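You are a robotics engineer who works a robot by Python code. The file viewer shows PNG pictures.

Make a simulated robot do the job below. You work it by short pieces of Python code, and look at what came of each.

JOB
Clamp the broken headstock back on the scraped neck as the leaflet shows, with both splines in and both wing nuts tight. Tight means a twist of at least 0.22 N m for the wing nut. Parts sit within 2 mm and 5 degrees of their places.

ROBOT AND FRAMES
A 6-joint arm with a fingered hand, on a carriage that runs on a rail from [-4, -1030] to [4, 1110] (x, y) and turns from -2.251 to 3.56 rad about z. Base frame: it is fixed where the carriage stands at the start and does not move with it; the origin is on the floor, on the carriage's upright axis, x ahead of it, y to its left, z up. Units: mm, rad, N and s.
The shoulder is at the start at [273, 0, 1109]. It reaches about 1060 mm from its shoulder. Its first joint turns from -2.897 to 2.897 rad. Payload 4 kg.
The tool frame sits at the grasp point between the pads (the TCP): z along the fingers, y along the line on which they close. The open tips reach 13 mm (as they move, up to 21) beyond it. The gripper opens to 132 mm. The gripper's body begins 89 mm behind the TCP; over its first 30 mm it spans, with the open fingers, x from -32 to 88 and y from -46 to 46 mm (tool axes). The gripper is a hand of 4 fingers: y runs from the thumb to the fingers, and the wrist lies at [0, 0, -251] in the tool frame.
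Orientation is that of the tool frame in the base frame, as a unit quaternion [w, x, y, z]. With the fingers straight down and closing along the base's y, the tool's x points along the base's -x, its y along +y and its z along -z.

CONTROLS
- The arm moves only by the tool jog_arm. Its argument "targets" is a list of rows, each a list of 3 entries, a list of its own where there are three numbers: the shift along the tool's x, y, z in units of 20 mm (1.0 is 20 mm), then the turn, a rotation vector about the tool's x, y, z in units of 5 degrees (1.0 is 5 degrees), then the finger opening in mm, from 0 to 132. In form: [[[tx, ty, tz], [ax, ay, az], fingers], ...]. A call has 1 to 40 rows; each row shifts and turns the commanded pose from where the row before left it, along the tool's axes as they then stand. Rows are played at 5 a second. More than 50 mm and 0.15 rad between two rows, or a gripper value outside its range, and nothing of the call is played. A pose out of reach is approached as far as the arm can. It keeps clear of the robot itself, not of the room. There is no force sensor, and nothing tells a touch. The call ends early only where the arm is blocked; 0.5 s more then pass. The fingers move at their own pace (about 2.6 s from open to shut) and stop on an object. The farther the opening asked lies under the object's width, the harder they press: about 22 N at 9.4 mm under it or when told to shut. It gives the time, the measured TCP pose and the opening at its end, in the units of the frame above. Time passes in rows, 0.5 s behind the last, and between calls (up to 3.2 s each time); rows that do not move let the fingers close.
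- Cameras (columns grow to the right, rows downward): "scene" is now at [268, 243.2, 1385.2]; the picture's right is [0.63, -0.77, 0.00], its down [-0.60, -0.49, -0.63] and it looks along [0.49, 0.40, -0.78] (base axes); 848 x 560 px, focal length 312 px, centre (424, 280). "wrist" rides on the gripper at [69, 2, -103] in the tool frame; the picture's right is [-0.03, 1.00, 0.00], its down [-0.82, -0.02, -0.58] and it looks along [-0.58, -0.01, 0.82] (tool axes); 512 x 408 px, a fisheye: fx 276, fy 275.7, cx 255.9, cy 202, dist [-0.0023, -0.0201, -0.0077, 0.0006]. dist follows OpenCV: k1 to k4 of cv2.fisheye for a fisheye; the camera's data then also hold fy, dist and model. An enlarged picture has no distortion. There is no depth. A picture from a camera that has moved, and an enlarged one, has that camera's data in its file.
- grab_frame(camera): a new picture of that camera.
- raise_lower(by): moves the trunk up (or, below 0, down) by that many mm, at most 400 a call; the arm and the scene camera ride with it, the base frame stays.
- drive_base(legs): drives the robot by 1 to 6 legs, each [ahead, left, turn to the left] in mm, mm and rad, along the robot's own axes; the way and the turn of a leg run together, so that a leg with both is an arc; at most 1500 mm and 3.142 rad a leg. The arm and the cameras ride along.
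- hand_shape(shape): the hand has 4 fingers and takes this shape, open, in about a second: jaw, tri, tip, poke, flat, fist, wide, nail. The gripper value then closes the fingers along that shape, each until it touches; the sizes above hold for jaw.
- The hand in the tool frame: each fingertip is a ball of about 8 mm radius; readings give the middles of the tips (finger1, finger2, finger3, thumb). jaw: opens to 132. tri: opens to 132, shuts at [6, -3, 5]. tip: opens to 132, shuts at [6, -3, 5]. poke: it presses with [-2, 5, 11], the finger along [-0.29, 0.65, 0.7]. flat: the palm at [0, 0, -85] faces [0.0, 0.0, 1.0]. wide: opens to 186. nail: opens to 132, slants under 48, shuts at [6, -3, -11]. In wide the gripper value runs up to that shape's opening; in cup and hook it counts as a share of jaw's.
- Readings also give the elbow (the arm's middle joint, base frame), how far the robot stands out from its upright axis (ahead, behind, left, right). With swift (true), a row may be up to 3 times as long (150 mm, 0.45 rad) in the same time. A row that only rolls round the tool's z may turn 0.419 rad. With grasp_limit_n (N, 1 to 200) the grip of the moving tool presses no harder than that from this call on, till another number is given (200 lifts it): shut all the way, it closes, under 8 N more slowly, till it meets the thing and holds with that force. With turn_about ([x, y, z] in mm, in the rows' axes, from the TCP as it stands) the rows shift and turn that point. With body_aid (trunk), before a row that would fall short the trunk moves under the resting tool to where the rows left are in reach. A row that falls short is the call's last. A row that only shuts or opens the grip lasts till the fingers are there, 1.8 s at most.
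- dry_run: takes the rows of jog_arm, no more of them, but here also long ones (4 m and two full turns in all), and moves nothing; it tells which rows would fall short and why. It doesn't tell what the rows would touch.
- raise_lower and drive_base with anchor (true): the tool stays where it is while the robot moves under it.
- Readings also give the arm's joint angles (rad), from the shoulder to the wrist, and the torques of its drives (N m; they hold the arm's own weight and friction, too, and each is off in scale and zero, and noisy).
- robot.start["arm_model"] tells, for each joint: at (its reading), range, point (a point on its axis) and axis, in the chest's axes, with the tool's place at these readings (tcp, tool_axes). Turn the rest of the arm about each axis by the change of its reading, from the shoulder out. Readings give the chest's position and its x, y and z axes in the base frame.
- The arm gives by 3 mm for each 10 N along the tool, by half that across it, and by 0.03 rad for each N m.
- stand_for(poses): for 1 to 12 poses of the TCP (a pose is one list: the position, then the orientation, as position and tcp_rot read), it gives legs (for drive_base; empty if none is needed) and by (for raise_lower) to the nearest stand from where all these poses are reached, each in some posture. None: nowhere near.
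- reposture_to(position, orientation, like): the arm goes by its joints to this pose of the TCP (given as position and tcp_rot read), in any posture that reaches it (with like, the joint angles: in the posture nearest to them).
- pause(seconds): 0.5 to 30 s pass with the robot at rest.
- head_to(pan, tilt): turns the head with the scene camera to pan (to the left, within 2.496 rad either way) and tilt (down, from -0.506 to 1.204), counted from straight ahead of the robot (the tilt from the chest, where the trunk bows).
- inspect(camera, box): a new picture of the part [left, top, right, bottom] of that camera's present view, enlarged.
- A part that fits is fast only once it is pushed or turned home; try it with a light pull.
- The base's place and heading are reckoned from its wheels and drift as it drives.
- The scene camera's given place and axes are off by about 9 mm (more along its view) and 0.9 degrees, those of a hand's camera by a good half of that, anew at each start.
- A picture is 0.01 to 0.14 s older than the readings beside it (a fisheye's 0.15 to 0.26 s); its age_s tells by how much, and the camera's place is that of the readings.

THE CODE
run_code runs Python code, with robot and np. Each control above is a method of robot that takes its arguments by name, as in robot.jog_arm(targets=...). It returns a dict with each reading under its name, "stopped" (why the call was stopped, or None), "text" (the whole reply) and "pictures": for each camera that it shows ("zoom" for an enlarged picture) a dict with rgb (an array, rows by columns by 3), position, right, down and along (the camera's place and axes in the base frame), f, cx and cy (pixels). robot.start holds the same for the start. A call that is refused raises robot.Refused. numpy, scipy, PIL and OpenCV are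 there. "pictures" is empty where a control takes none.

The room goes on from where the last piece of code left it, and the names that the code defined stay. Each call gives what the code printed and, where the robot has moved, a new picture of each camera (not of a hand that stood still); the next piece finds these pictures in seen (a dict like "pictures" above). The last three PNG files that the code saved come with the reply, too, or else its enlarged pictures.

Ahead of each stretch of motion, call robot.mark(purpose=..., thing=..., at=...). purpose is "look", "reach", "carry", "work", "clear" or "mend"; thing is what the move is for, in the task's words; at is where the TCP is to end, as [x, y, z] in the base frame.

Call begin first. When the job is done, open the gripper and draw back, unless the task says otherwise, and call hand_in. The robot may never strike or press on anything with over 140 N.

Request:
begin()

```text
The code runs in /workdir/runs/start0.
t: 0.0
position: [446.0, 282.3, 1286.0]
tcp_rot: [0.0, 0.0, 1.0, 0.0]
grip_width: 131.8
shape: jaw
fingertips: [[18.0, 74.2, 4.9], [-17.9, 74.1, 4.8], [-17.9, -74.3, 5.3], [17.6, -73.5, 5.1]]
joint angles: [-1.019, -0.202, 0.0, 1.869, 0.0, 1.477, -0.552]
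joint torques: [-0.12, -6.38, -0.05, -9.34, -0.03, 0.06, 0.0]
elbow: [249.1, -41.6, 1534.2]
trunk travel left (down, up): [-425.0, 203.0]
robot x, y, heading: [1.9, 1.8, -0.003]
stands out: [500.0, 300.0, 1340.0, 1261.0]
chest position: [271.7, 0.1, 1109.4]
chest axes: [[1.0, 0.0, 0.0], [0.0, 1.0, 0.0], [0.0, 0.0, 1.0]]
head pan, tilt: [0.686, 0.89]
at 0 s; pictures: scene, wrist
```

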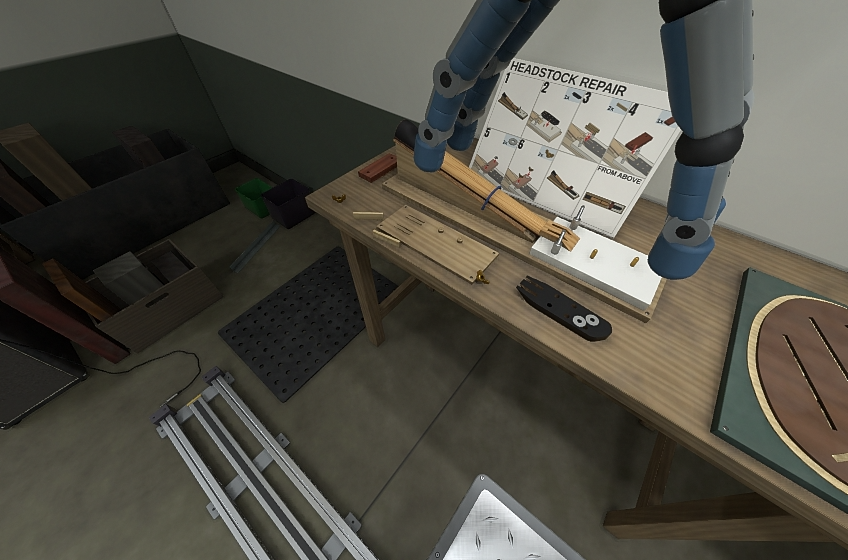

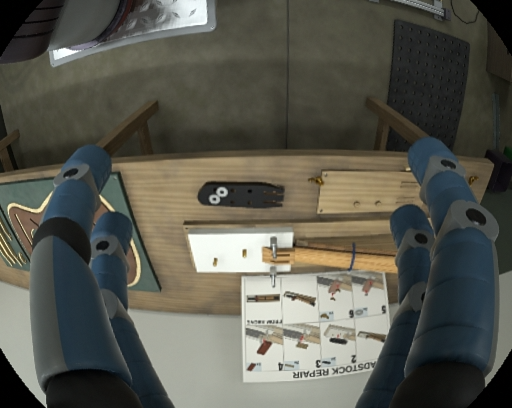

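```python
import numpy as np, cv2
from PIL import Image
print(robot.start.keys())
print(robot.start['arm_model'])
def save(p,name): Image.fromarray(p['rgb']).save(name)
r=robot.inspect(camera='scene', box=[460,50,690,240]); z=r['pictures']['zoom']; save(z,'leaf.png'); print(z['rgb'].shape, {k:v for k,v in z.items() if k!='rgb'})
r=robot.inspect(camera='scene', box=[470,90,590,200]); save(r['pictures']['zoom'],'leaf1.png')
r=robot.inspect(camera='scene', box=[560,90,680,200]); save(r['pictures']['zoom'],'leaf2.png')
```

```text
dict_keys(['stopped', 'text', 't', 'position', 'tcp_rot', 'grip_width', 'shape', 'fingertips', 'joint angles', 'joint torques', 'elbow', 'trunk travel left (down, up)', 'robot x, y, heading', 'stands out', 'chest position', 'chest axes', 'head pan, tilt', 'pictures', 'arm_model'])
{'at': [-1.01997, -0.20316, 0.0, 1.86872, 0.0, 1.4762, -0.551], 'range': [[-2.86234, 2.86234], [-1.46608, 2.05949], [0.0, 0.0], [0.03491, 2.56563], [-2.86234, 2.86234], [-2.00713, 2.00713], [-3.00197, 3.00197]], 'point': [[0.0, 0.0, -162.5], [0.0, 0.0, 0.0], [-13.4, -21.9, 124.6], [-24.3, -39.5, 423.4], [40.4, 65.8, 451.9], [173.6, 282.7, 427.7], [173.6, 282.7, 357.7]], 'axis': [[0.0, 0.0, -1.0], [-0.8521, 0.5234, 0.0], [0.0, 0.0, 0.0], [-0.8521, 0.5234, 0.0], [0.5211, 0.8483, -0.0945], [-0.8521, 0.5234, 0.0], [0.0, 0.0, -1.0]], 'slides': [False, False, False, False, False, False, False], 'tcp': [173.6, 282.7, 176.4], 'tool_axes': [[-1.0, -0.0001, 0.0], [-0.0001, 1.0, 0.0], [0.0, 0.0, -1.0]]}
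(560, 848, 3) {'position': array([ 268. ,  243.2, 1385.2]), 'right': array([ 0.6331, -0.774 ,  0.    ]), 'down': array([-0.6017, -0.4922, -0.629 ]), 'along': array([ 0.4869,  0.3983, -0.7774]), 'f': 918.5, 'cx': -21.1, 'cy': 677.9, 'age_s': 0.029}
at 0 s; pictures: leaf.png, leaf1.png, leaf2.png
```

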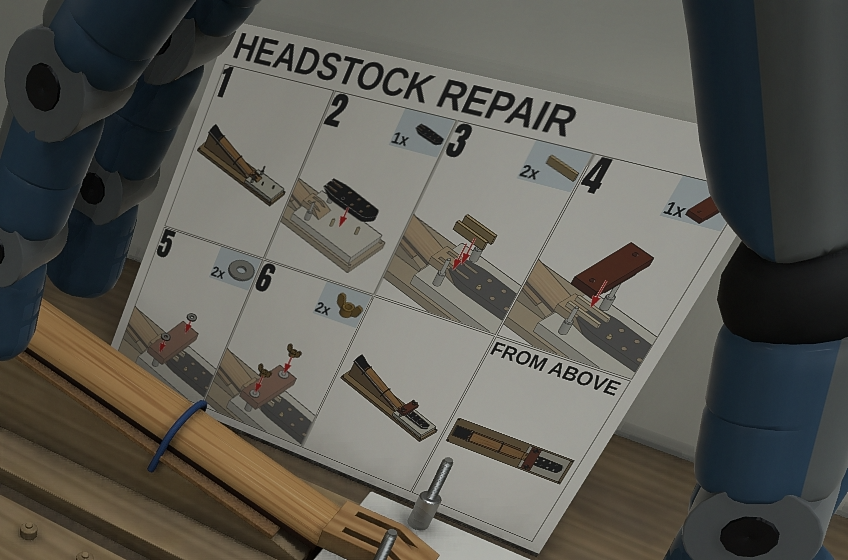

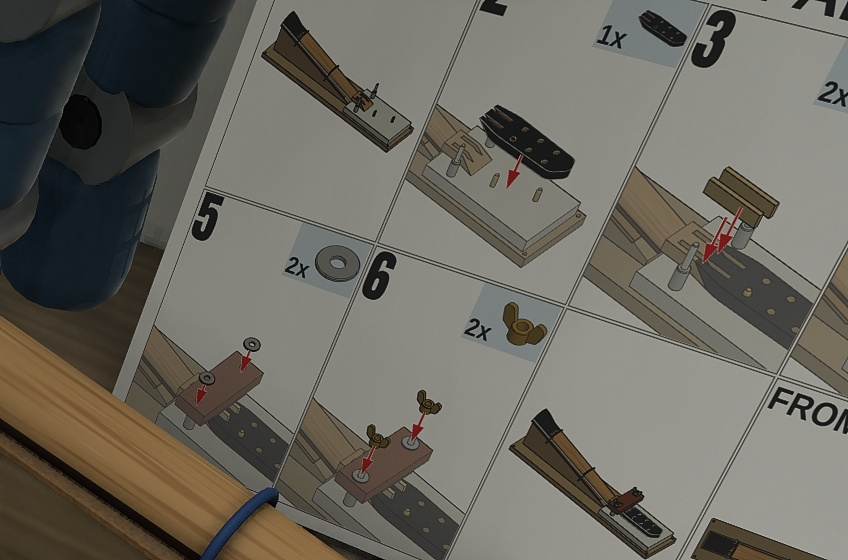

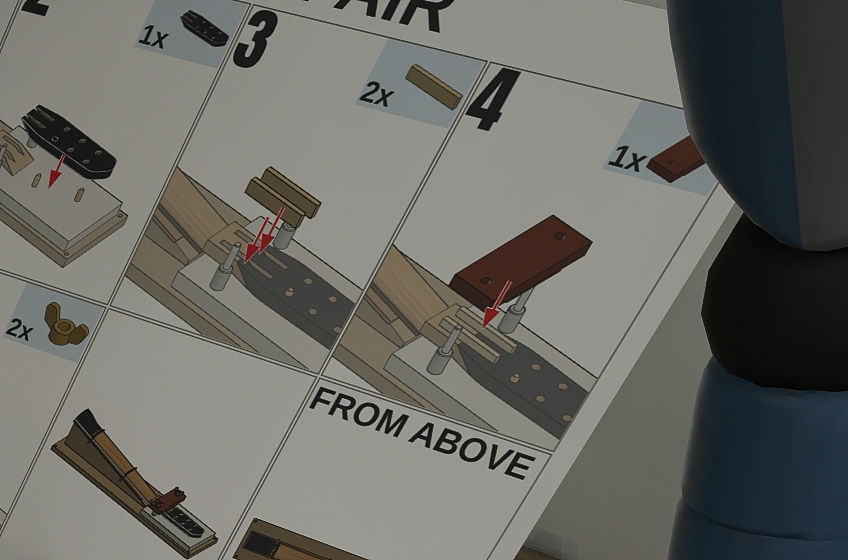

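```python
P={}
def zoom(cam,box,name):
    r=robot.inspect(camera=cam, box=box); z=r['pictures']['zoom']; save(z,name+'.png'); P[name]=z; return z
zoom('scene',[300,140,440,260],'a1')
zoom('scene',[500,190,670,300],'a2')
zoom('scene',[460,250,630,360],'a3')
```

```text
at 0 s; pictures: a1.png, a2.png, a3.png
```

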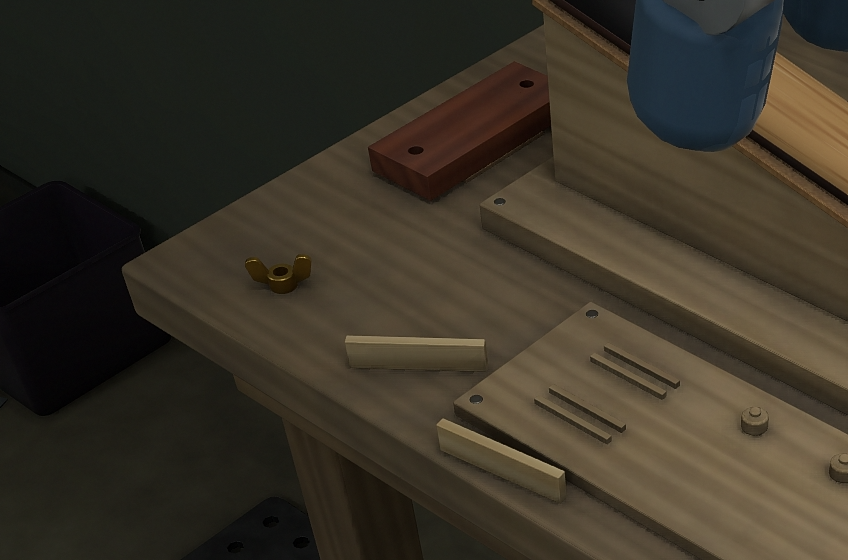

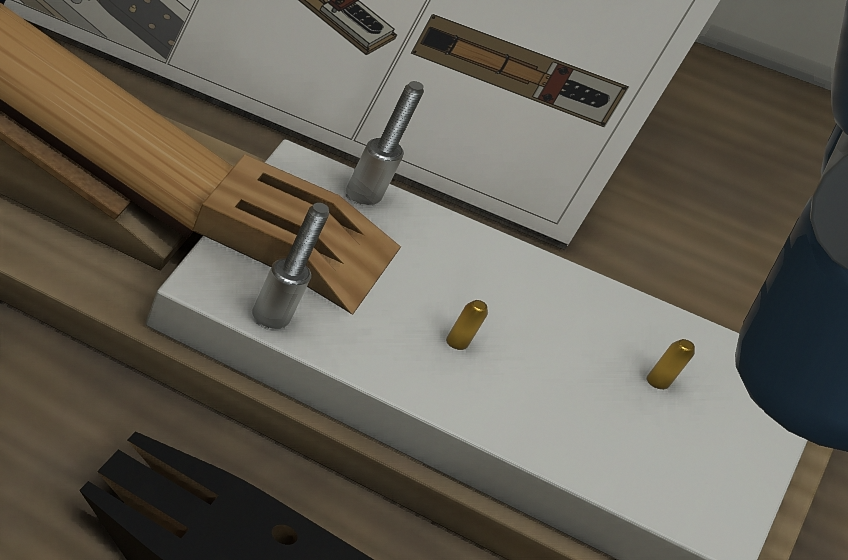

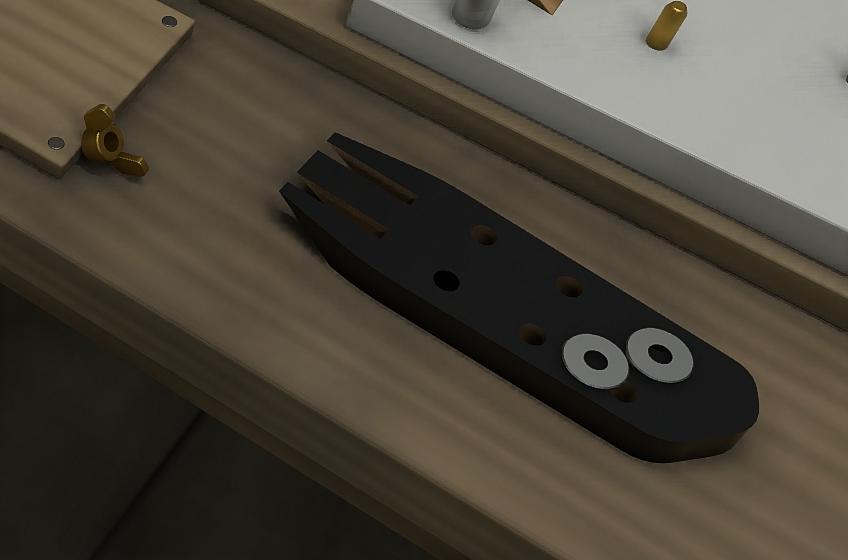

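```python
zoom('wrist',[180,160,330,290],'w1')
zoom('wrist',[290,140,500,260],'w2')
zoom('wrist',[230,260,400,390],'w3')
for k in ['w1','w2','w3']: print({a:b for a,b in P[k].items() if a!='rgb'})
print({a:b for a,b in robot.start['pictures']['wrist'].items() if a!='rgb'})
```

```text
{'position': array([ 376.3,  285.3, 1391. ]), 'right': array([0.0254, 0.9997, 0.    ]), 'down': array([ 0.8168, -0.0207,  0.5765]), 'along': array([ 0.5763, -0.0146, -0.8171]), 'f': 885.6, 'cx': 259.0, 'cy': 175.0, 'age_s': 0.194}
{'position': array([ 376.3,  285.3, 1391. ]), 'right': array([0.0254, 0.9997, 0.    ]), 'down': array([ 0.8168, -0.0207,  0.5765]), 'along': array([ 0.5763, -0.0146, -0.8171]), 'f': 432.7, 'cx': -53.9, 'cy': 260.7, 'age_s': 0.194}
{'position': array([ 376.3,  285.3, 1391. ]), 'right': array([0.0254, 0.9997, 0.    ]), 'down': array([ 0.8168, -0.0207,  0.5765]), 'along': array([ 0.5763, -0.0146, -0.8171]), 'f': 610.7, 'cx': 68.8, 'cy': -98.9, 'age_s': 0.194}
{'position': array([ 376.3,  285.3, 1391. ]), 'right': array([0.0254, 0.9997, 0.    ]), 'down': array([ 0.8168, -0.0207,  0.5765]), 'along': array([ 0.5763, -0.0146, -0.8171]), 'f': 276.0, 'cx': 255.9, 'cy': 202.0, 'fy': 275.7, 'dist': array([-0.0023, -0.0201, -0.0077,  0.0006]), 'model': 'fisheye', 'age_s': 0.194}
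at 0 s; pictures: w1.png, w2.png, w3.png
```

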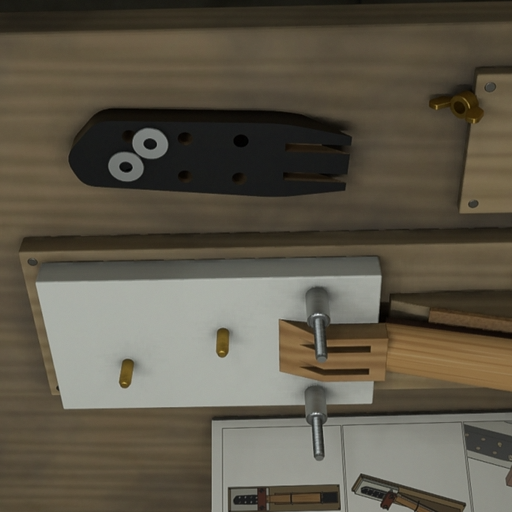

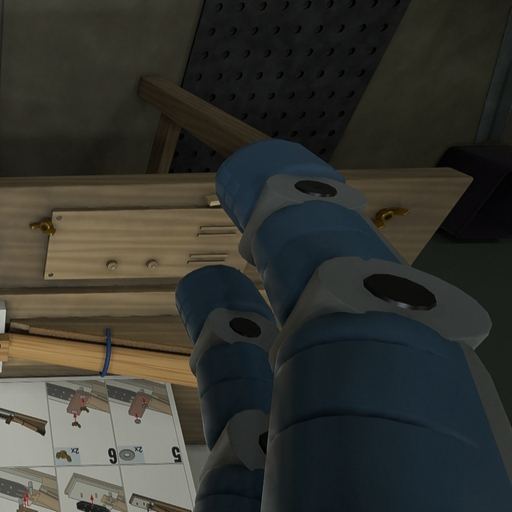

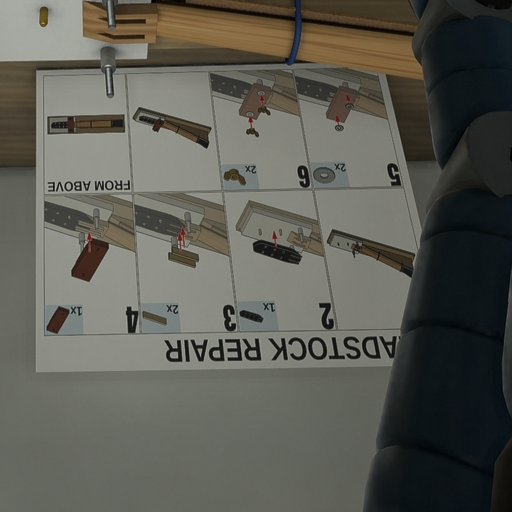

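```python
zoom('scene',[445,255,515,301],'b1')
zoom('scene',[510,265,620,345],'b2')
zoom('scene',[530,195,610,265],'b3')
```

```text
at 0 s; pictures: b1.png, b2.png, b3.png
```

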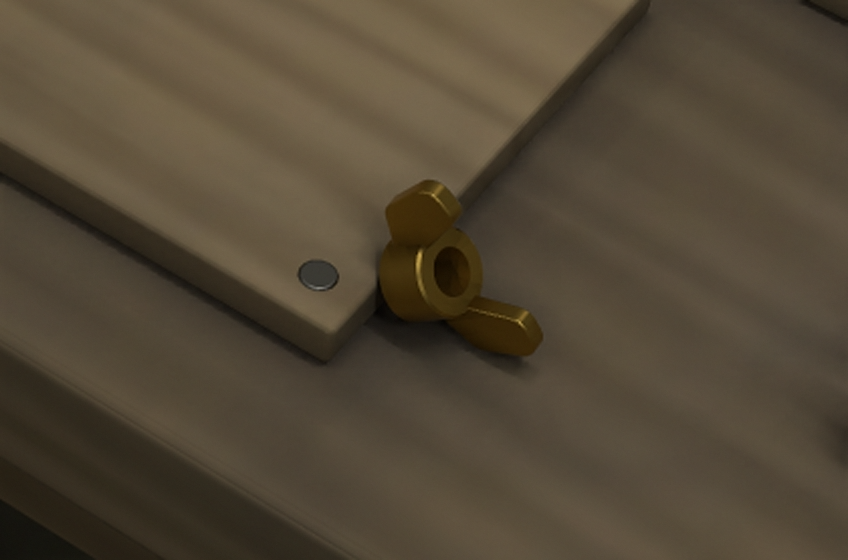

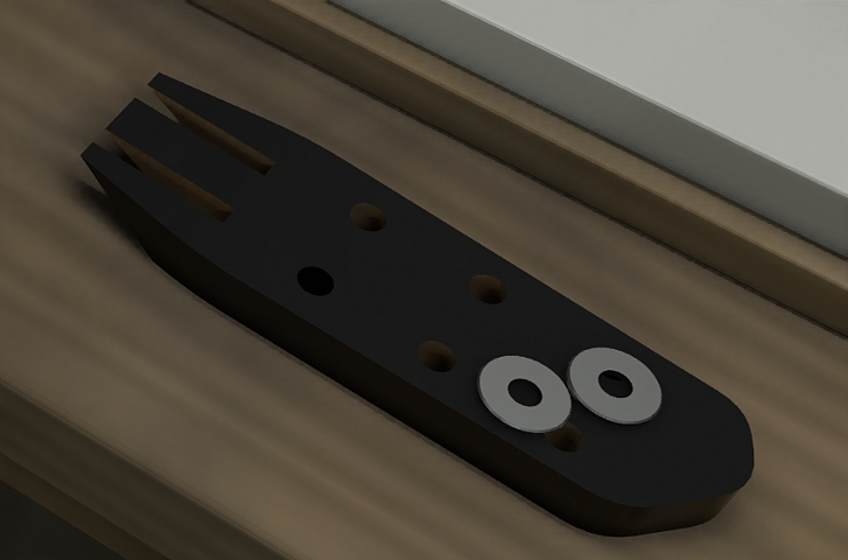

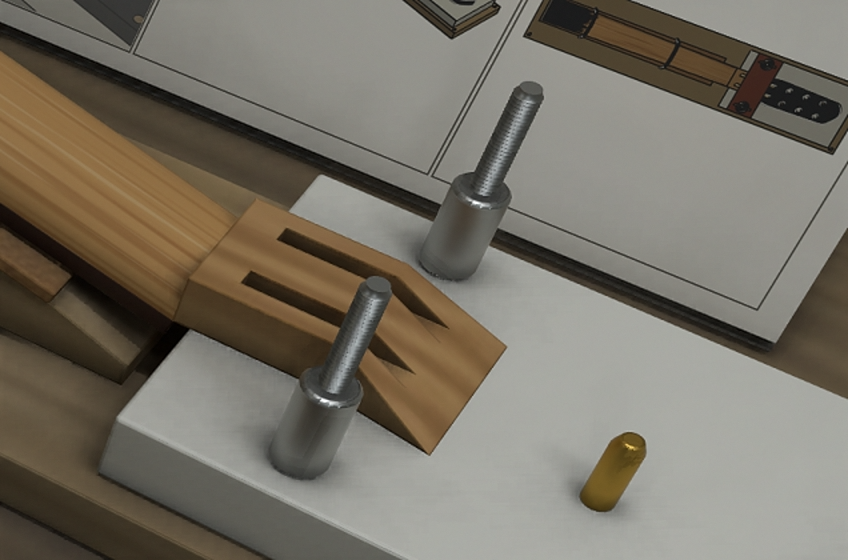

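```python
zoom('scene',[575,165,645,230],'b4')
zoom('scene',[530,160,600,215],'b5')
zoom('scene',[365,195,505,290],'b6')
```

```text
at 0 s; pictures: b4.png, b5.png, b6.png
```

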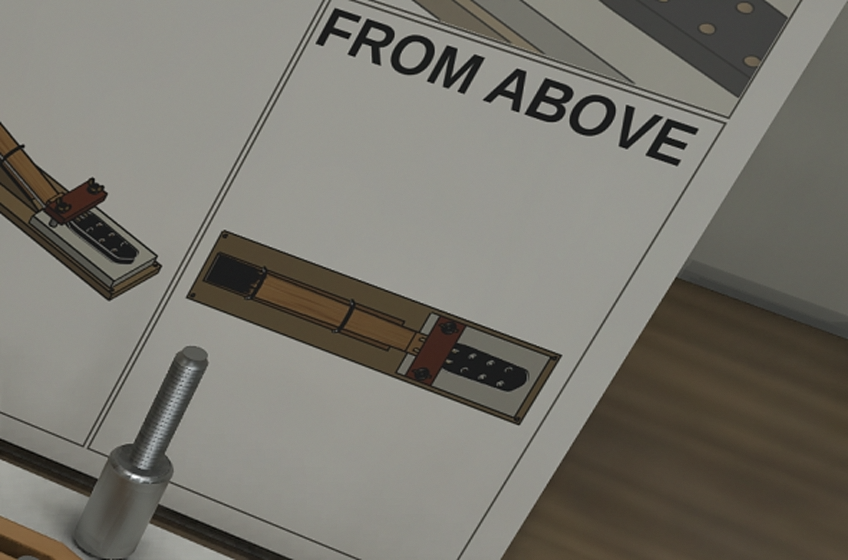

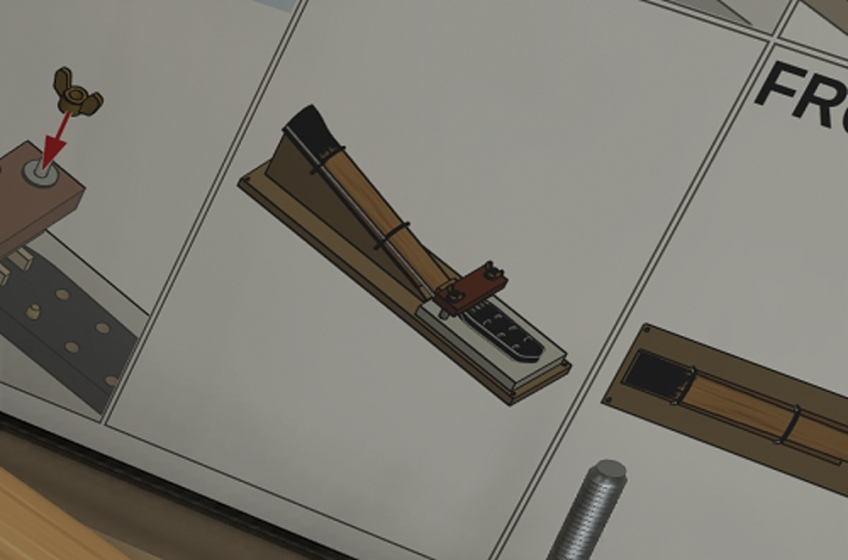

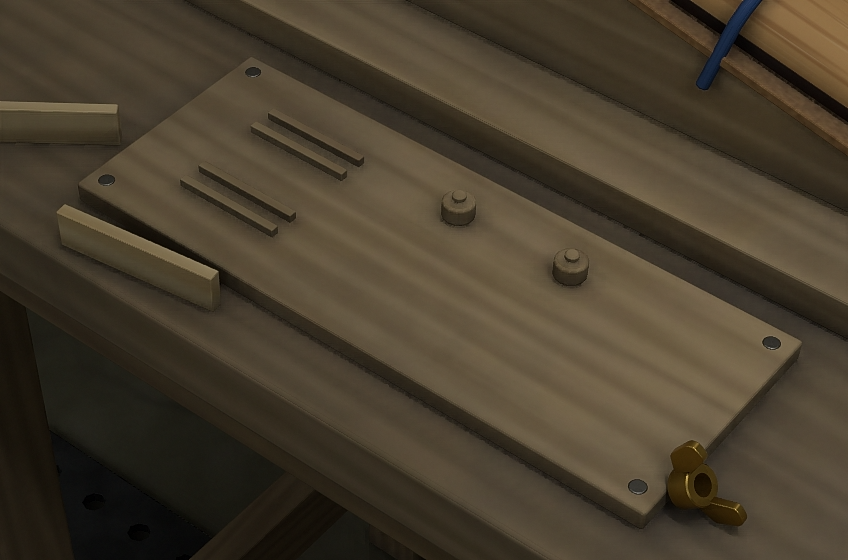

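```python
zoom('wrist',[192,160,292,230],'w4')
zoom('wrist',[200,220,310,300],'w5')
zoom('wrist',[290,155,350,205],'w6')
```

```text
at 0 s; pictures: w4.png, w5.png, w6.png
```

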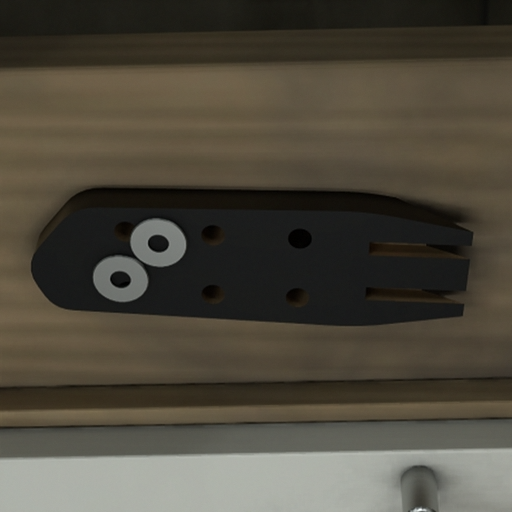

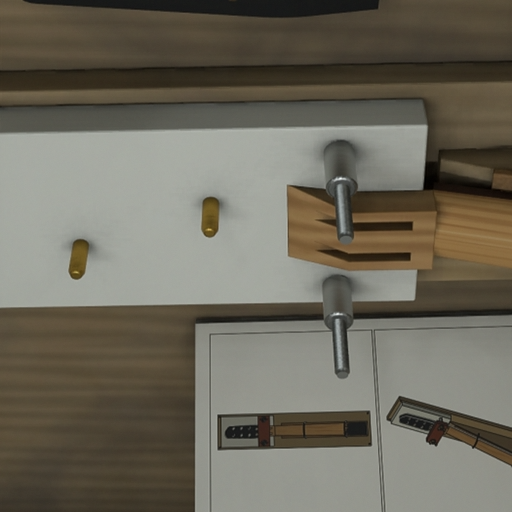

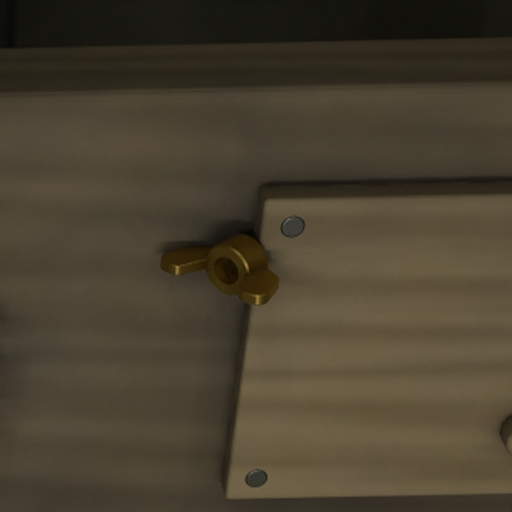

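```python
from scipy.spatial.transform import Rotation as Rot
from scipy.optimize import least_squares
np.set_printoptions(precision=2, suppress=True, linewidth=160)
def ray(p,uv):
    d=p['along']+p['right']*(uv[0]-p['cx'])/p['f']+p['down']*(uv[1]-p['cy'])/p['f']
    return np.array(p['position'],float), d/np.linalg.norm(d)
def tri(obs):
    A=np.zeros((3,3));b=np.zeros(3);L=[]
    for n,uv in obs:
        o,d=ray(P[n],uv);M=np.eye(3)-np.outer(d,d);A+=M;b+=M@o;L.append((M,o))
    X=np.linalg.solve(A,b);return X,[np.linalg.norm(M@(X-o)) for M,o in L]
def onz(n,uv,z):
    o,d=ray(P[n],uv);return o+d*(z-o[2])/d[2]
C={'wA':[('b2',(525,392)),('w4',(158,243))],'wB':[('b2',(615,383)),('w4',(120,279))],
'h1':[('b2',(315,281)),('w4',(300,238))],'h2':[('b2',(367,216)),('w4',(298,297))],'h3':[('b2',(436,355)),('w4',(212,235))],'h4':[('b2',(488,289)),('w4',(212,294))],
'sF':[('b3',(376,285)),('w5',(346,237))],'sB':[('b3',(529,89)),('w5',(343,373))],'p1':[('b3',(632,440)),('w5',(210,232))],'p2':[('a2',(685,345)),('w5',(77,274))],
'n1':[('b3',(430,455)),('w5',(288,185))],'n2':[('b3',(507,347)),('w5',(288,256))],'sc1':[('b1',(318,274)),('w6',(292,227))],'sc2':[('b6',(771,343)),('w6',(256,478))]}
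for k,v in C.items(): print(k,*tri(v))
print(robot.start['text'])
```

```text
wA [716.77 204.76 858.71] [np.float64(7.625162153366513), np.float64(7.625162153366403)]
wB [732.96 186.31 862.68] [np.float64(8.117459639113441), np.float64(8.11745963911361)]
h1 [727.77 268.51 841.58] [np.float64(6.77938990121991), np.float64(6.77938990122003)]
h2 [762.25 266.5  840.32] [np.float64(7.207154150486412), np.float64(7.207154150486374)]
h3 [716.31 229.16 853.96] [np.float64(7.519217867560628), np.float64(7.519217867560558)]
h4 [751.68 226.46 850.25] [np.float64(7.838463647913553), np.float64(7.838463647913454)]
sF [880.94 327.15 911.92] [np.float64(8.082705233373904), np.float64(8.082705233373877)]
sB [1003.74  328.    907.96] [np.float64(9.776038979607147), np.float64(9.776038979607257)]
p1 [898.53 249.33 887.73] [np.float64(9.25297535686738), np.float64(9.25297535686745)]
p2 [908.94 172.39 906.88] [np.float64(10.324716003402916), np.float64(10.324716003402784)]
n1 [905.1  295.64 844.9 ] [np.float64(8.361908886136819), np.float64(8.361908886137142)]
n2 [965.72 295.38 846.32] [np.float64(9.43006667009905), np.float64(9.430066670099077)]
sc1 [713.34 455.4  801.67] [np.float64(3.309977265494523), np.float64(3.309977265494605)]
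sc2 [839.73 462.56 780.16] [np.float64(4.739393836052207), np.float64(4.739393836052115)]
t: 0.0
position: [446.0, 282.3, 1286.0]
tcp_rot: [0.0, 0.0, 1.0, 0.0]
grip_width: 131.8
shape: jaw
fingertips: [[18.0, 74.2, 4.9], [-17.9, 74.1, 4.8], [-17.9, -74.3, 5.3], [17.6, -73.5, 5.1]]
joint angles: [-1.019, -0.202, 0.0, 1.869, 0.0, 1.477, -0.552]
joint torques: [-0.12, -6.38, -0.05, -9.34, -0.03, 0.06, 0.0]
elbow: [249.1, -41.6, 1534.2]
trunk travel left (down, up): [-425.0, 203.0]
robot x, y, heading: [1.9, 1.8, -0.003]
stands out: [500.0, 300.0, 1340.0, 1261.0]
chest position: [271.7, 0.1, 1109.4]
chest axes: [[1.0, 0.0, 0.0], [0.0, 1.0, 0.0], [0.0, 0.0, 1.0]]
head pan, tilt: [0.686, 0.89]
at 0 s; pictures: none, as the robot has not moved
```

```python
def camR(p): return np.stack([p['right'],p['down'],p['along']],1)
def orth(R):
    u,s,vt=np.linalg.svd(R);return u@vt
C.update({'sc3':[('b6',(253,72))],'sc4':[('b6',(106,180))]})
C['sc3']=[('b6',(253,72))]
C['pg1']=[('b6',(571,255)),('w2',(112,266))]
C['pg2']=[('b6',(459,196)),('w2',(152,265))]
C['nutL']=[('a1',(280,271)),('w2',(386,214))]
C['c1']=[('b3',(116,417)),('w5',(428,124))]
C['c2']=[('b3',(320,175)),('w5',(415,300))]
C['c1b']=[('b3',(99,473)),('w5',(424,98))]
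C['tc']=[('a1',(122,267)),('w2',(473,178))]
C['lf']=[('b3',(774,343)),('w5',(196,324))]
names=[k for k in C if len(C[k])>1]
def fit0():
    X0=np.array([tri(C[k])[0] for k in names])
    def res(x):
        r=[];ds,rs,dw,rw=x[:3],x[3:6],x[6:9],x[9:12];X=dict(zip(names,x[12:].reshape(-1,3)))
        for k in names:
            for n,uv in C[k]:
                p=P[n];w=n.startswith('w')
                R=Rot.from_rotvec(rw if w else rs).as_matrix()@orth(camR(p));o=p['position']+(dw if w else ds)
                q=R.T@(X[k]-o);r+=[(p['f']*q[0]/q[2]+p['cx']-uv[0])/2,(p['f']*q[1]/q[2]+p['cy']-uv[1])/2]
        r+=list(ds/6)+list(rs/0.01)+list(dw/3)+list(rw/0.006)
        for g in (['h1','h2','h3','h4'],['wA','wB'],['sF','sB'],['p1','p2'],['n1','n2','c1','c2'],['sc1','sc2'],['pg1','pg2']):
            for a in g[1:]: r.append((X[a][2]-X[g[0]][2])/0.5)
        r.append((X['wA'][2]-X['h1'][2]-2)/0.7)
        r+=list((X['c1'][:2]-X['c1b'][:2])/0.5)
        r.append((X['sc1'][2]-X['tc'][2]-8)/3)
        return np.array(r)
    s=least_squares(res,np.r_[np.zeros(12),X0.ravel()],loss='soft_l1');return s
s=fit0();print(s.x[:3],np.degrees(s.x[3:6]),s.x[6:9],np.degrees(s.x[9:12]),s.cost)
X=dict(zip(names,s.x[12:].reshape(-1,3)))
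for k in X: print(k,X[k])
```

```text
[ 1.42 -1.76 14.42] [ 0.09 -0.63 -0.24] [-0.35  0.43 -1.56] [0.05 0.14 0.07] 4.861739144129595
wA [671.69 211.62 931.71]
wB [688.63 194.92 931.73]
h1 [671.86 267.46 929.7 ]
h2 [700.57 265.71 929.7 ]
h3 [669.77 233.32 929.71]
h4 [698.14 231.06 929.7 ]
sF [ 777.87  314.61 1011.26]
sB [ 873.16  314.75 1011.26]
p1 [812.31 250.92 974.14]
p2 [840.64 182.7  974.14]
n1 [805.16 289.36 949.99]
n2 [856.63 289.33 950.  ]
sc1 [644.61 419.58 918.79]
sc2 [732.92 419.72 918.79]
pg1 [702.91 490.44 942.21]
pg2 [702.76 541.27 942.21]
nutL [642.12 810.68 931.6 ]
c1 [766.92 357.14 949.99]
c2 [892.42 357.29 949.99]
c1b [766.99 356.89 930.02]
tc [605.88 907.69 910.64]
lf [945.69 234.74 919.89]
at 0 s; pictures: none, as the robot has not moved
```

```python
x0=s.x.copy()
def onz0(n,uv,z):
    p=P[n];w=n.startswith('w');R=Rot.from_rotvec(x0[9:12] if w else x0[3:6]).as_matrix()@orth(camR(p));o=p['position']+(x0[6:9] if w else x0[:3])
    d=R@np.array([(uv[0]-p['cx'])/p['f'],(uv[1]-p['cy'])/p['f'],1]);return o+d*(z-o[2])/d[2]
zt=912
for nm,n,uv,z in [('spl1a','a1',(348,368),zt),('spl1b','a1',(487,370),zt),('spl2a','a1',(440,455),zt),('spl2b','a1',(560,501),zt),('bar_c','a1',(432,201),zt),('bar_h1','a1',(415,150),zt+18),('bar_h2','a1',(526,84),zt+18),('barc2','a1',(372,170),zt),('nut','a1',(281,288),zt),('nut2','b1',(452,272),zt+14),('hs tip','b2',(752,470),930),('hs fork','b2',(120,112),930),('base c','a1',(482,206),930)]:
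    print(nm,onz0(n,uv,z))
def quat(R):
    q=Rot.from_matrix(R).as_quat();return [float(q[3]),float(q[0]),float(q[1]),float(q[2])]
def Rq(q): return Rot.from_quat([q[1],q[2],q[3],q[0]]).as_matrix()
R0=Rq([0,0,1,0])
def Rz(a): return Rot.from_rotvec([0,0,np.radians(a)]).as_matrix()
poses=[[690,195,935]+quat(R0),[873,315,1060]+quat(R0),[873,315,990]+quat(R0),[642,810,930]+quat(R0),[780,880,930]+quat(R0),[780,880,1050]+quat(R0),[825,220,1030]+quat(R0)]
r=robot.stand_for(poses=poses);print(r['text'])
```

```text
spl1a [624.74 744.53 912.  ]
spl1b [669.23 687.92 912.  ]
spl2a [608.15 661.12 912.  ]
spl2b [621.59 594.42 912.  ]
bar_c [759.21 818.37 912.  ]
bar_h1 [771.67 841.75 930.  ]
bar_h2 [867.33 842.09 930.  ]
barc2 [759.31 868.97 912.  ]
nut [647.91 822.87 912.  ]
nut2 [653.31 400.08 926.  ]
hs tip [686.64 159.48 930.  ]
hs fork [690.77 334.32 930.  ]
base c [755.47 772.03 930.  ]
legs: [[1.8, 521.7, 0.0]]
by: 0.0
at 0 s; pictures: scene, wrist
```

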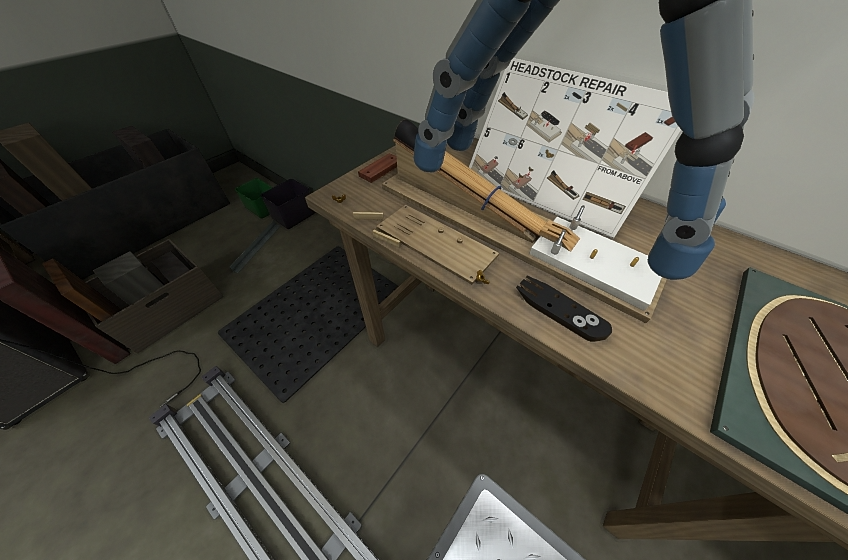

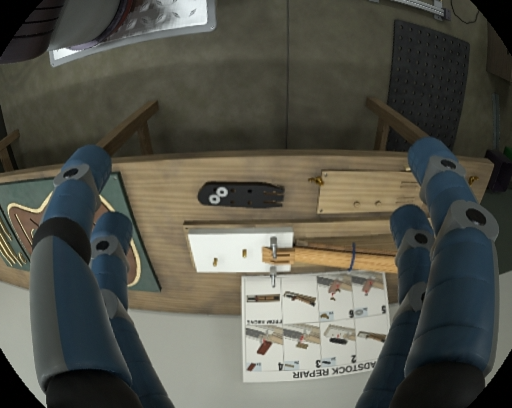

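```python
from scipy.spatial.transform import Slerp
from scipy.interpolate import CubicSpline, PchipInterpolator
AM=robot.start['arm_model']
def fk(q):
    R=np.eye(3);t=np.zeros(3)
    for i in range(7):
        a=np.array(AM['axis'][i],float)
        if np.linalg.norm(a)<0.5: continue
        a/=np.linalg.norm(a);p=np.array(AM['point'][i],float)
        Ri=Rot.from_rotvec(a*(q[i]-AM['at'][i])).as_matrix()
        t=R@(p-Ri@p)+t;R=R@Ri
    return R@np.array(AM['tcp'])+t, R@orth(np.array(AM['tool_axes']).T)
def RY(psi): return Rz(psi)@R0
cmd={'p':np.array(robot.start['position'],float),'R':R0.copy(),'g':132.}
last=robot.start
def rows_from(poses):
    p,R=cmd['p'].copy(),cmd['R'].copy();rows=[]
    for (p1,R1,g) in poses:
        rows.append([[float(v) for v in R.T@(p1-p)/20],[float(v) for v in np.degrees(Rot.from_matrix(R.T@R1).as_rotvec())/5],float(g)]);p,R=p1,R1
    return rows
def plan(wps,v=40,w=0.13,blend=40,ease=True,nmin=1):
    # wps: list of (p,R,g); corners are rounded, speed eases in and out
    pts=[(cmd['p'],cmd['R'],cmd['g'])]+[(np.array(p,float),R,g) for p,R,g in wps]
    cost=[0]
    for a,b in zip(pts[:-1],pts[1:]):
        cost.append(cost[-1]+max(np.linalg.norm(b[0]-a[0])/v,Rot.from_matrix(a[1].T@b[1]).magnitude()/w,1e-3))
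    cost=np.array(cost);T=cost[-1]
    sl=Slerp(cost,Rot.from_matrix([a[1] for a in pts]));PP=np.array([a[0] for a in pts]);G=np.array([a[2] for a in pts],float)
    lin=lambda t:np.array([np.interp(t,cost,PP[:,i]) for i in range(3)])
    def pos(t):
        for i in range(1,len(pts)-1):
            h=min(blend/v,0.45*(cost[i]-cost[i-1]),0.45*(cost[i+1]-cost[i]))
            if h>1e-6 and abs(t-cost[i])<h:
                u=(t-cost[i]+h)/(2*h);return (1-u)**2*lin(cost[i]-h)+2*u*(1-u)*PP[i]+u*u*lin(cost[i]+h)
        return lin(t)
    n=max(nmin,int(np.ceil(T)))
    while True:
        wt=np.ones(n)
        if ease and n>=3: wt[0]=wt[-1]=0.45
        if ease and n>=6: wt[0]=wt[-1]=0.33;wt[1]=wt[-2]=0.7
        if T/wt.sum()<=1.0001: break
        n+=1
    ts=np.minimum(np.cumsum(wt)/wt.sum()*T,T)
    return [(pos(t),sl(t).as_matrix(),np.interp(t,cost,G)) for t in ts]
LOG=[]
def report(r):
    global last
    last=r;LOG.append({k:v for k,v in r.items() if k!='pictures'})
    p=np.array(r['position']);R=Rq(r['tcp_rot'])
    print('t',r['t'],'stop',r['stopped'],'pos',p,'err',p-cmd['p'],'roterr(deg)',np.degrees(Rot.from_matrix(R@cmd['R'].T).as_rotvec()),'grip',r['grip_width'])
    print('  q',r['joint angles'],'tau',r['joint torques'],'chest',r['chest position'])
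def play(poses,**kw):
    rows=rows_from(poses);assert len(rows)<=40,len(rows)
    r=robot.jog_arm(targets=rows,**kw)
    cmd['p'],cmd['R'],cmd['g']=poses[-1][0].copy(),poses[-1][1].copy(),poses[-1][2]
    report(r)
    if r['stopped']: print(r['text'])
    return r
def dry(poses):
    r=robot.dry_run(targets=rows_from(poses));print(len(poses),'rows:',r['text'][:600]);return r
print(fk(robot.start['joint angles']))
r=dry(plan([([640,200,1100],RY(-20),60),([689,195,960],RY(-45),40)]));print(r.keys())
import inspect as _i
print([m for m in dir(robot) if not m.startswith('_')])
```

```text
(array([173.84, 282.48, 175.91]), array([[-1., -0., -0.],
       [-0.,  1., -0.],
       [ 0., -0., -1.]]))
13 rows: every row is in reach
fingertips at the last pose, as now bent (base frame): [[729.0, 260.0, 955.0], [755.0, 235.0, 955.0], [650.0, 130.0, 955.0], [625.0, 156.0, 955.0]]
dict_keys(['stopped', 'text', 'every row is in reach', 'fingertips at the last pose, as now bent (base frame)', 'pictures'])
['Refused', 'start']
at 0 s; pictures: scene, wrist
```

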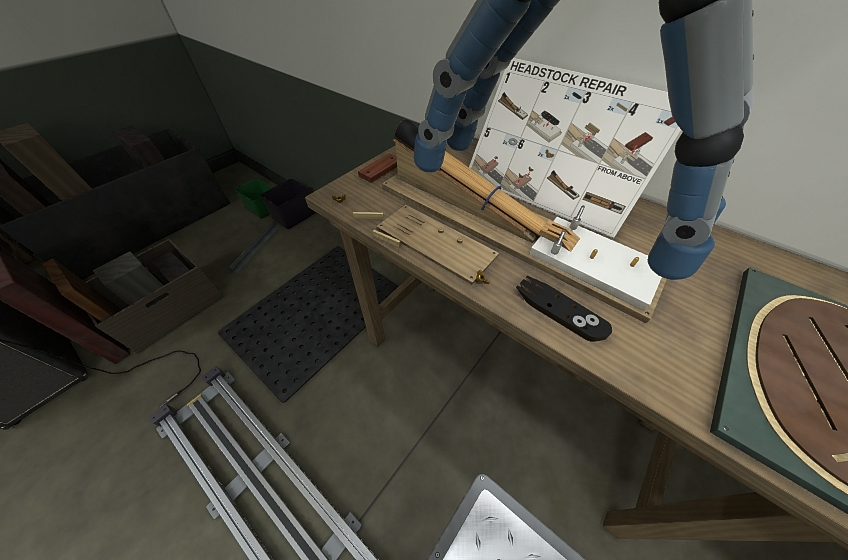

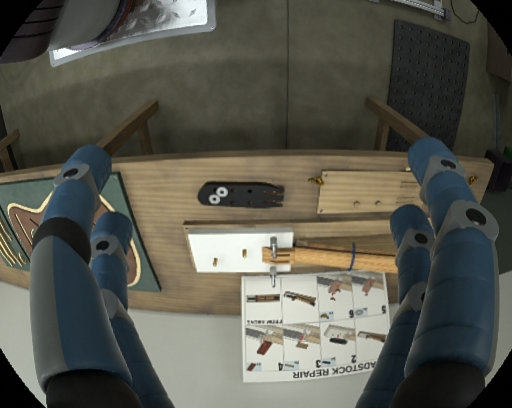

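```python
VIEW={}
def snap(name):
    r=robot.grab_frame(camera='wrist');w=r['pictures']['wrist']
    s_=robot.grab_frame(camera='scene')['pictures']['scene']
    VIEW[name]={'wrist':w,'scene':s_,'p':np.array(last['position'],float),'R':Rq(last['tcp_rot']),'q':last['joint angles'],'tips':np.array(last['fingertips']),'chest':np.array(last['chest position']),'read':{k:v for k,v in last.items() if k!='pictures'}}
    global CUR;CUR=name
VIEW['v0']={'wrist':robot.start['pictures']['wrist'],'scene':robot.start['pictures']['scene'],'p':np.array(robot.start['position'],float),'R':Rq(robot.start['tcp_rot']),'tips':np.array(robot.start['fingertips']),'chest':np.array(robot.start['chest position'])}
CUR='v0'
for k in P: P[k]['view']='v0';P[k]['cam']='wrist' if k.startswith('w') else 'scene'
def zoom(cam,box,name,show=True):
    r=robot.inspect(camera=cam, box=[int(round(b)) for b in box]); z=r['pictures']['zoom']; z['view']=CUR;z['cam']=cam;P[name]=z
    if show: save(z,name+'.png')
    return z
# a few more start views, stored for calibration
zoom('wrist',[250,225,300,295],'v0_studs',False);zoom('wrist',[200,235,260,280],'v0_pins',False)
zoom('scene',[580,235,650,281],'v0s_pins',False)
robot.mark(purpose='reach',thing='washer lying on the headstock',at=[689,195,935])
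r=robot.hand_shape(shape='nail');report(r);print(r['fingertips'])
r=play(plan([([620,215,1130],RY(-12),70)]));print(r['fingertips'])
snap('v1')
```

```text
t 0.9 stop None pos [ 446.1  282.3 1286. ] err [0.1 0.  0. ] roterr(deg) [0. 0. 0.] grip 131.8
  q [-1.019, -0.202, 0.0, 1.869, 0.0, 1.477, -0.552] tau [-0.05, -6.33, 0.03, -9.36, -0.04, 0.05, 0.01] chest [271.7, 0.1, 1109.4]
[[18.0, 74.2, 4.9], [-17.9, 74.1, 4.8], [-17.9, -74.3, 5.3], [17.6, -73.5, 5.1]]
t 3.2 stop None pos [ 619.3  214.1 1128.8] err [-0.7 -0.9 -1.2] roterr(deg) [ 0.1  -0.13 -0.17] grip 71.0
  q [-0.553, 0.047, 0.0, 2.042, -0.002, 1.051, -0.805] tau [-0.71, -11.91, -0.02, -8.52, -0.12, 0.0, 0.02] chest [271.7, 0.1, 1109.4]
[[18.1, 43.3, 3.4], [-17.6, 42.4, 4.4], [-17.9, -43.3, 2.6], [18.4, -44.7, 5.1]]
at 3 s; pictures: scene, wrist, 024_zoom.png, 025_zoom.png, 026_zoom.png
```

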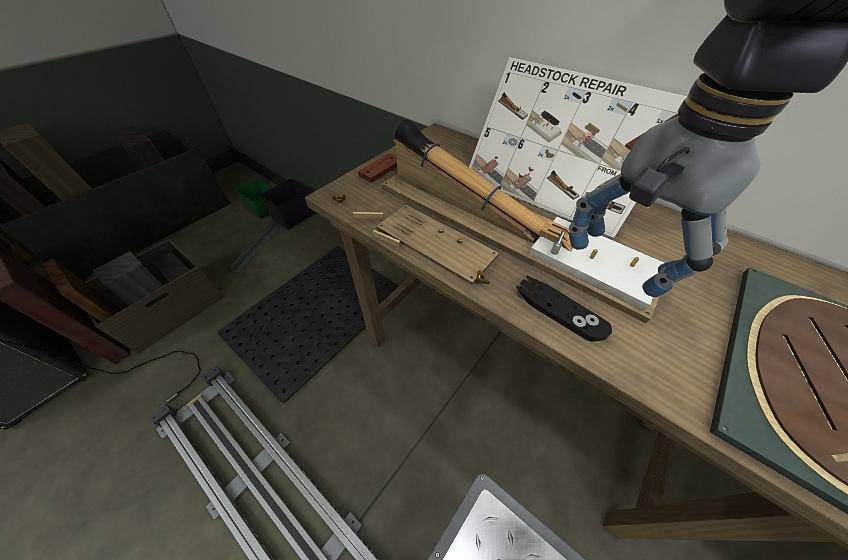

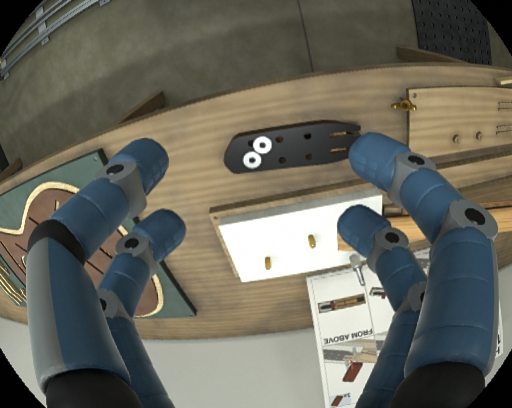

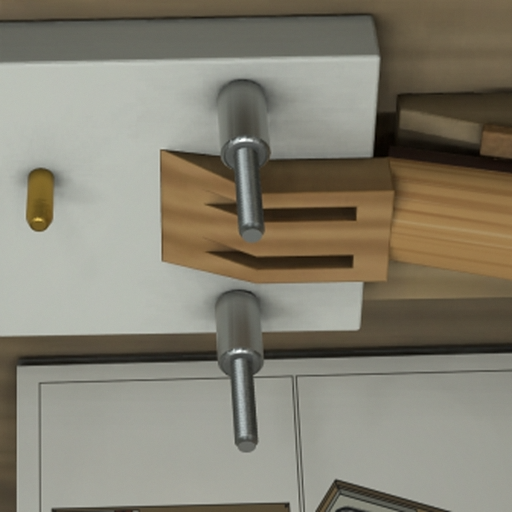

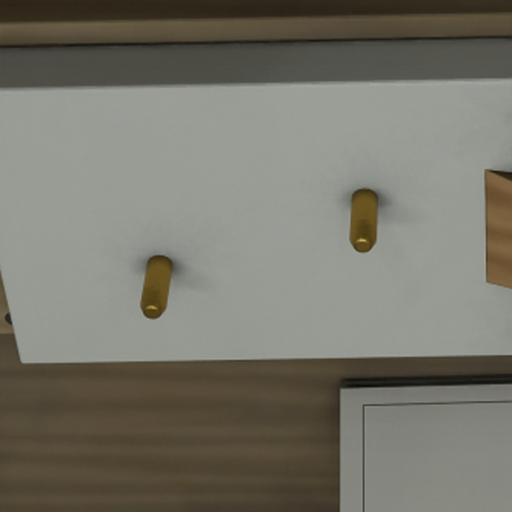

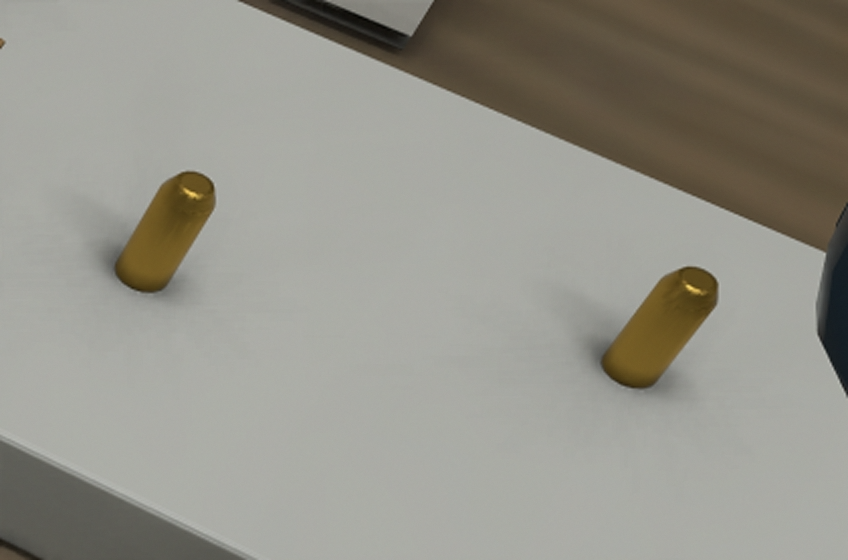

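```python
print(last['tcp_rot'])
zoom('wrist',[220,115,305,185],'v1a');zoom('wrist',[285,105,365,175],'v1b');zoom('wrist',[235,215,345,295],'v1c')
```

```text
[0.001, 0.106, 0.994, 0.001]
at 3 s; pictures: v1a.png, v1b.png, v1c.png
```

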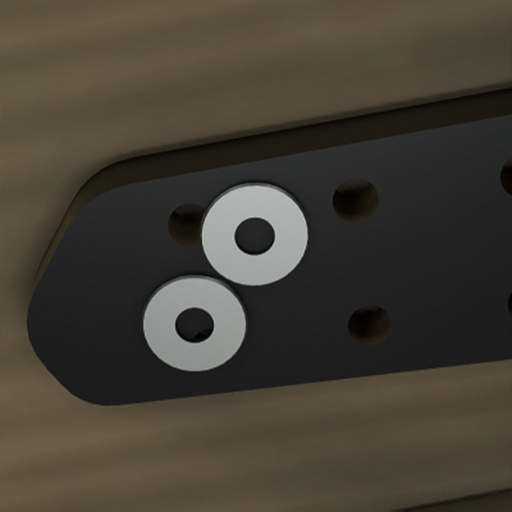

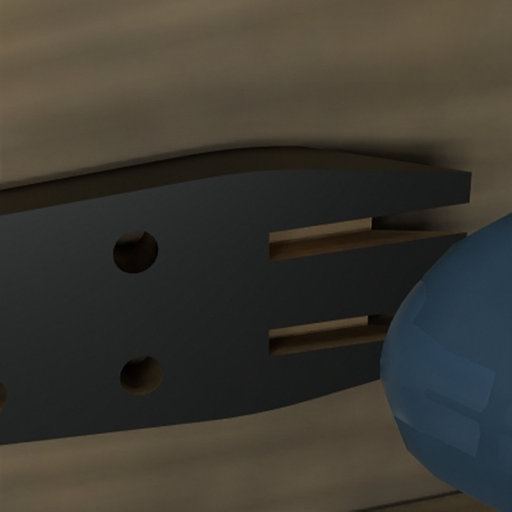

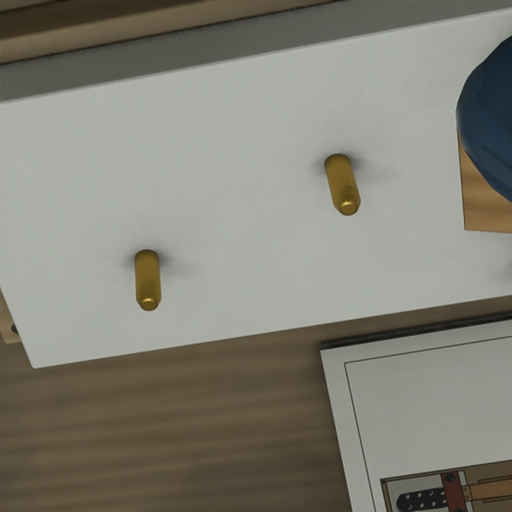

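```python
zoom('wrist',[380,80,440,140],'v1d');zoom('wrist',[195,195,275,290],'v1e');zoom('scene',[560,110,760,310],'v1s')
```

```text
at 3 s; pictures: v1d.png, v1e.png, v1s.png
```

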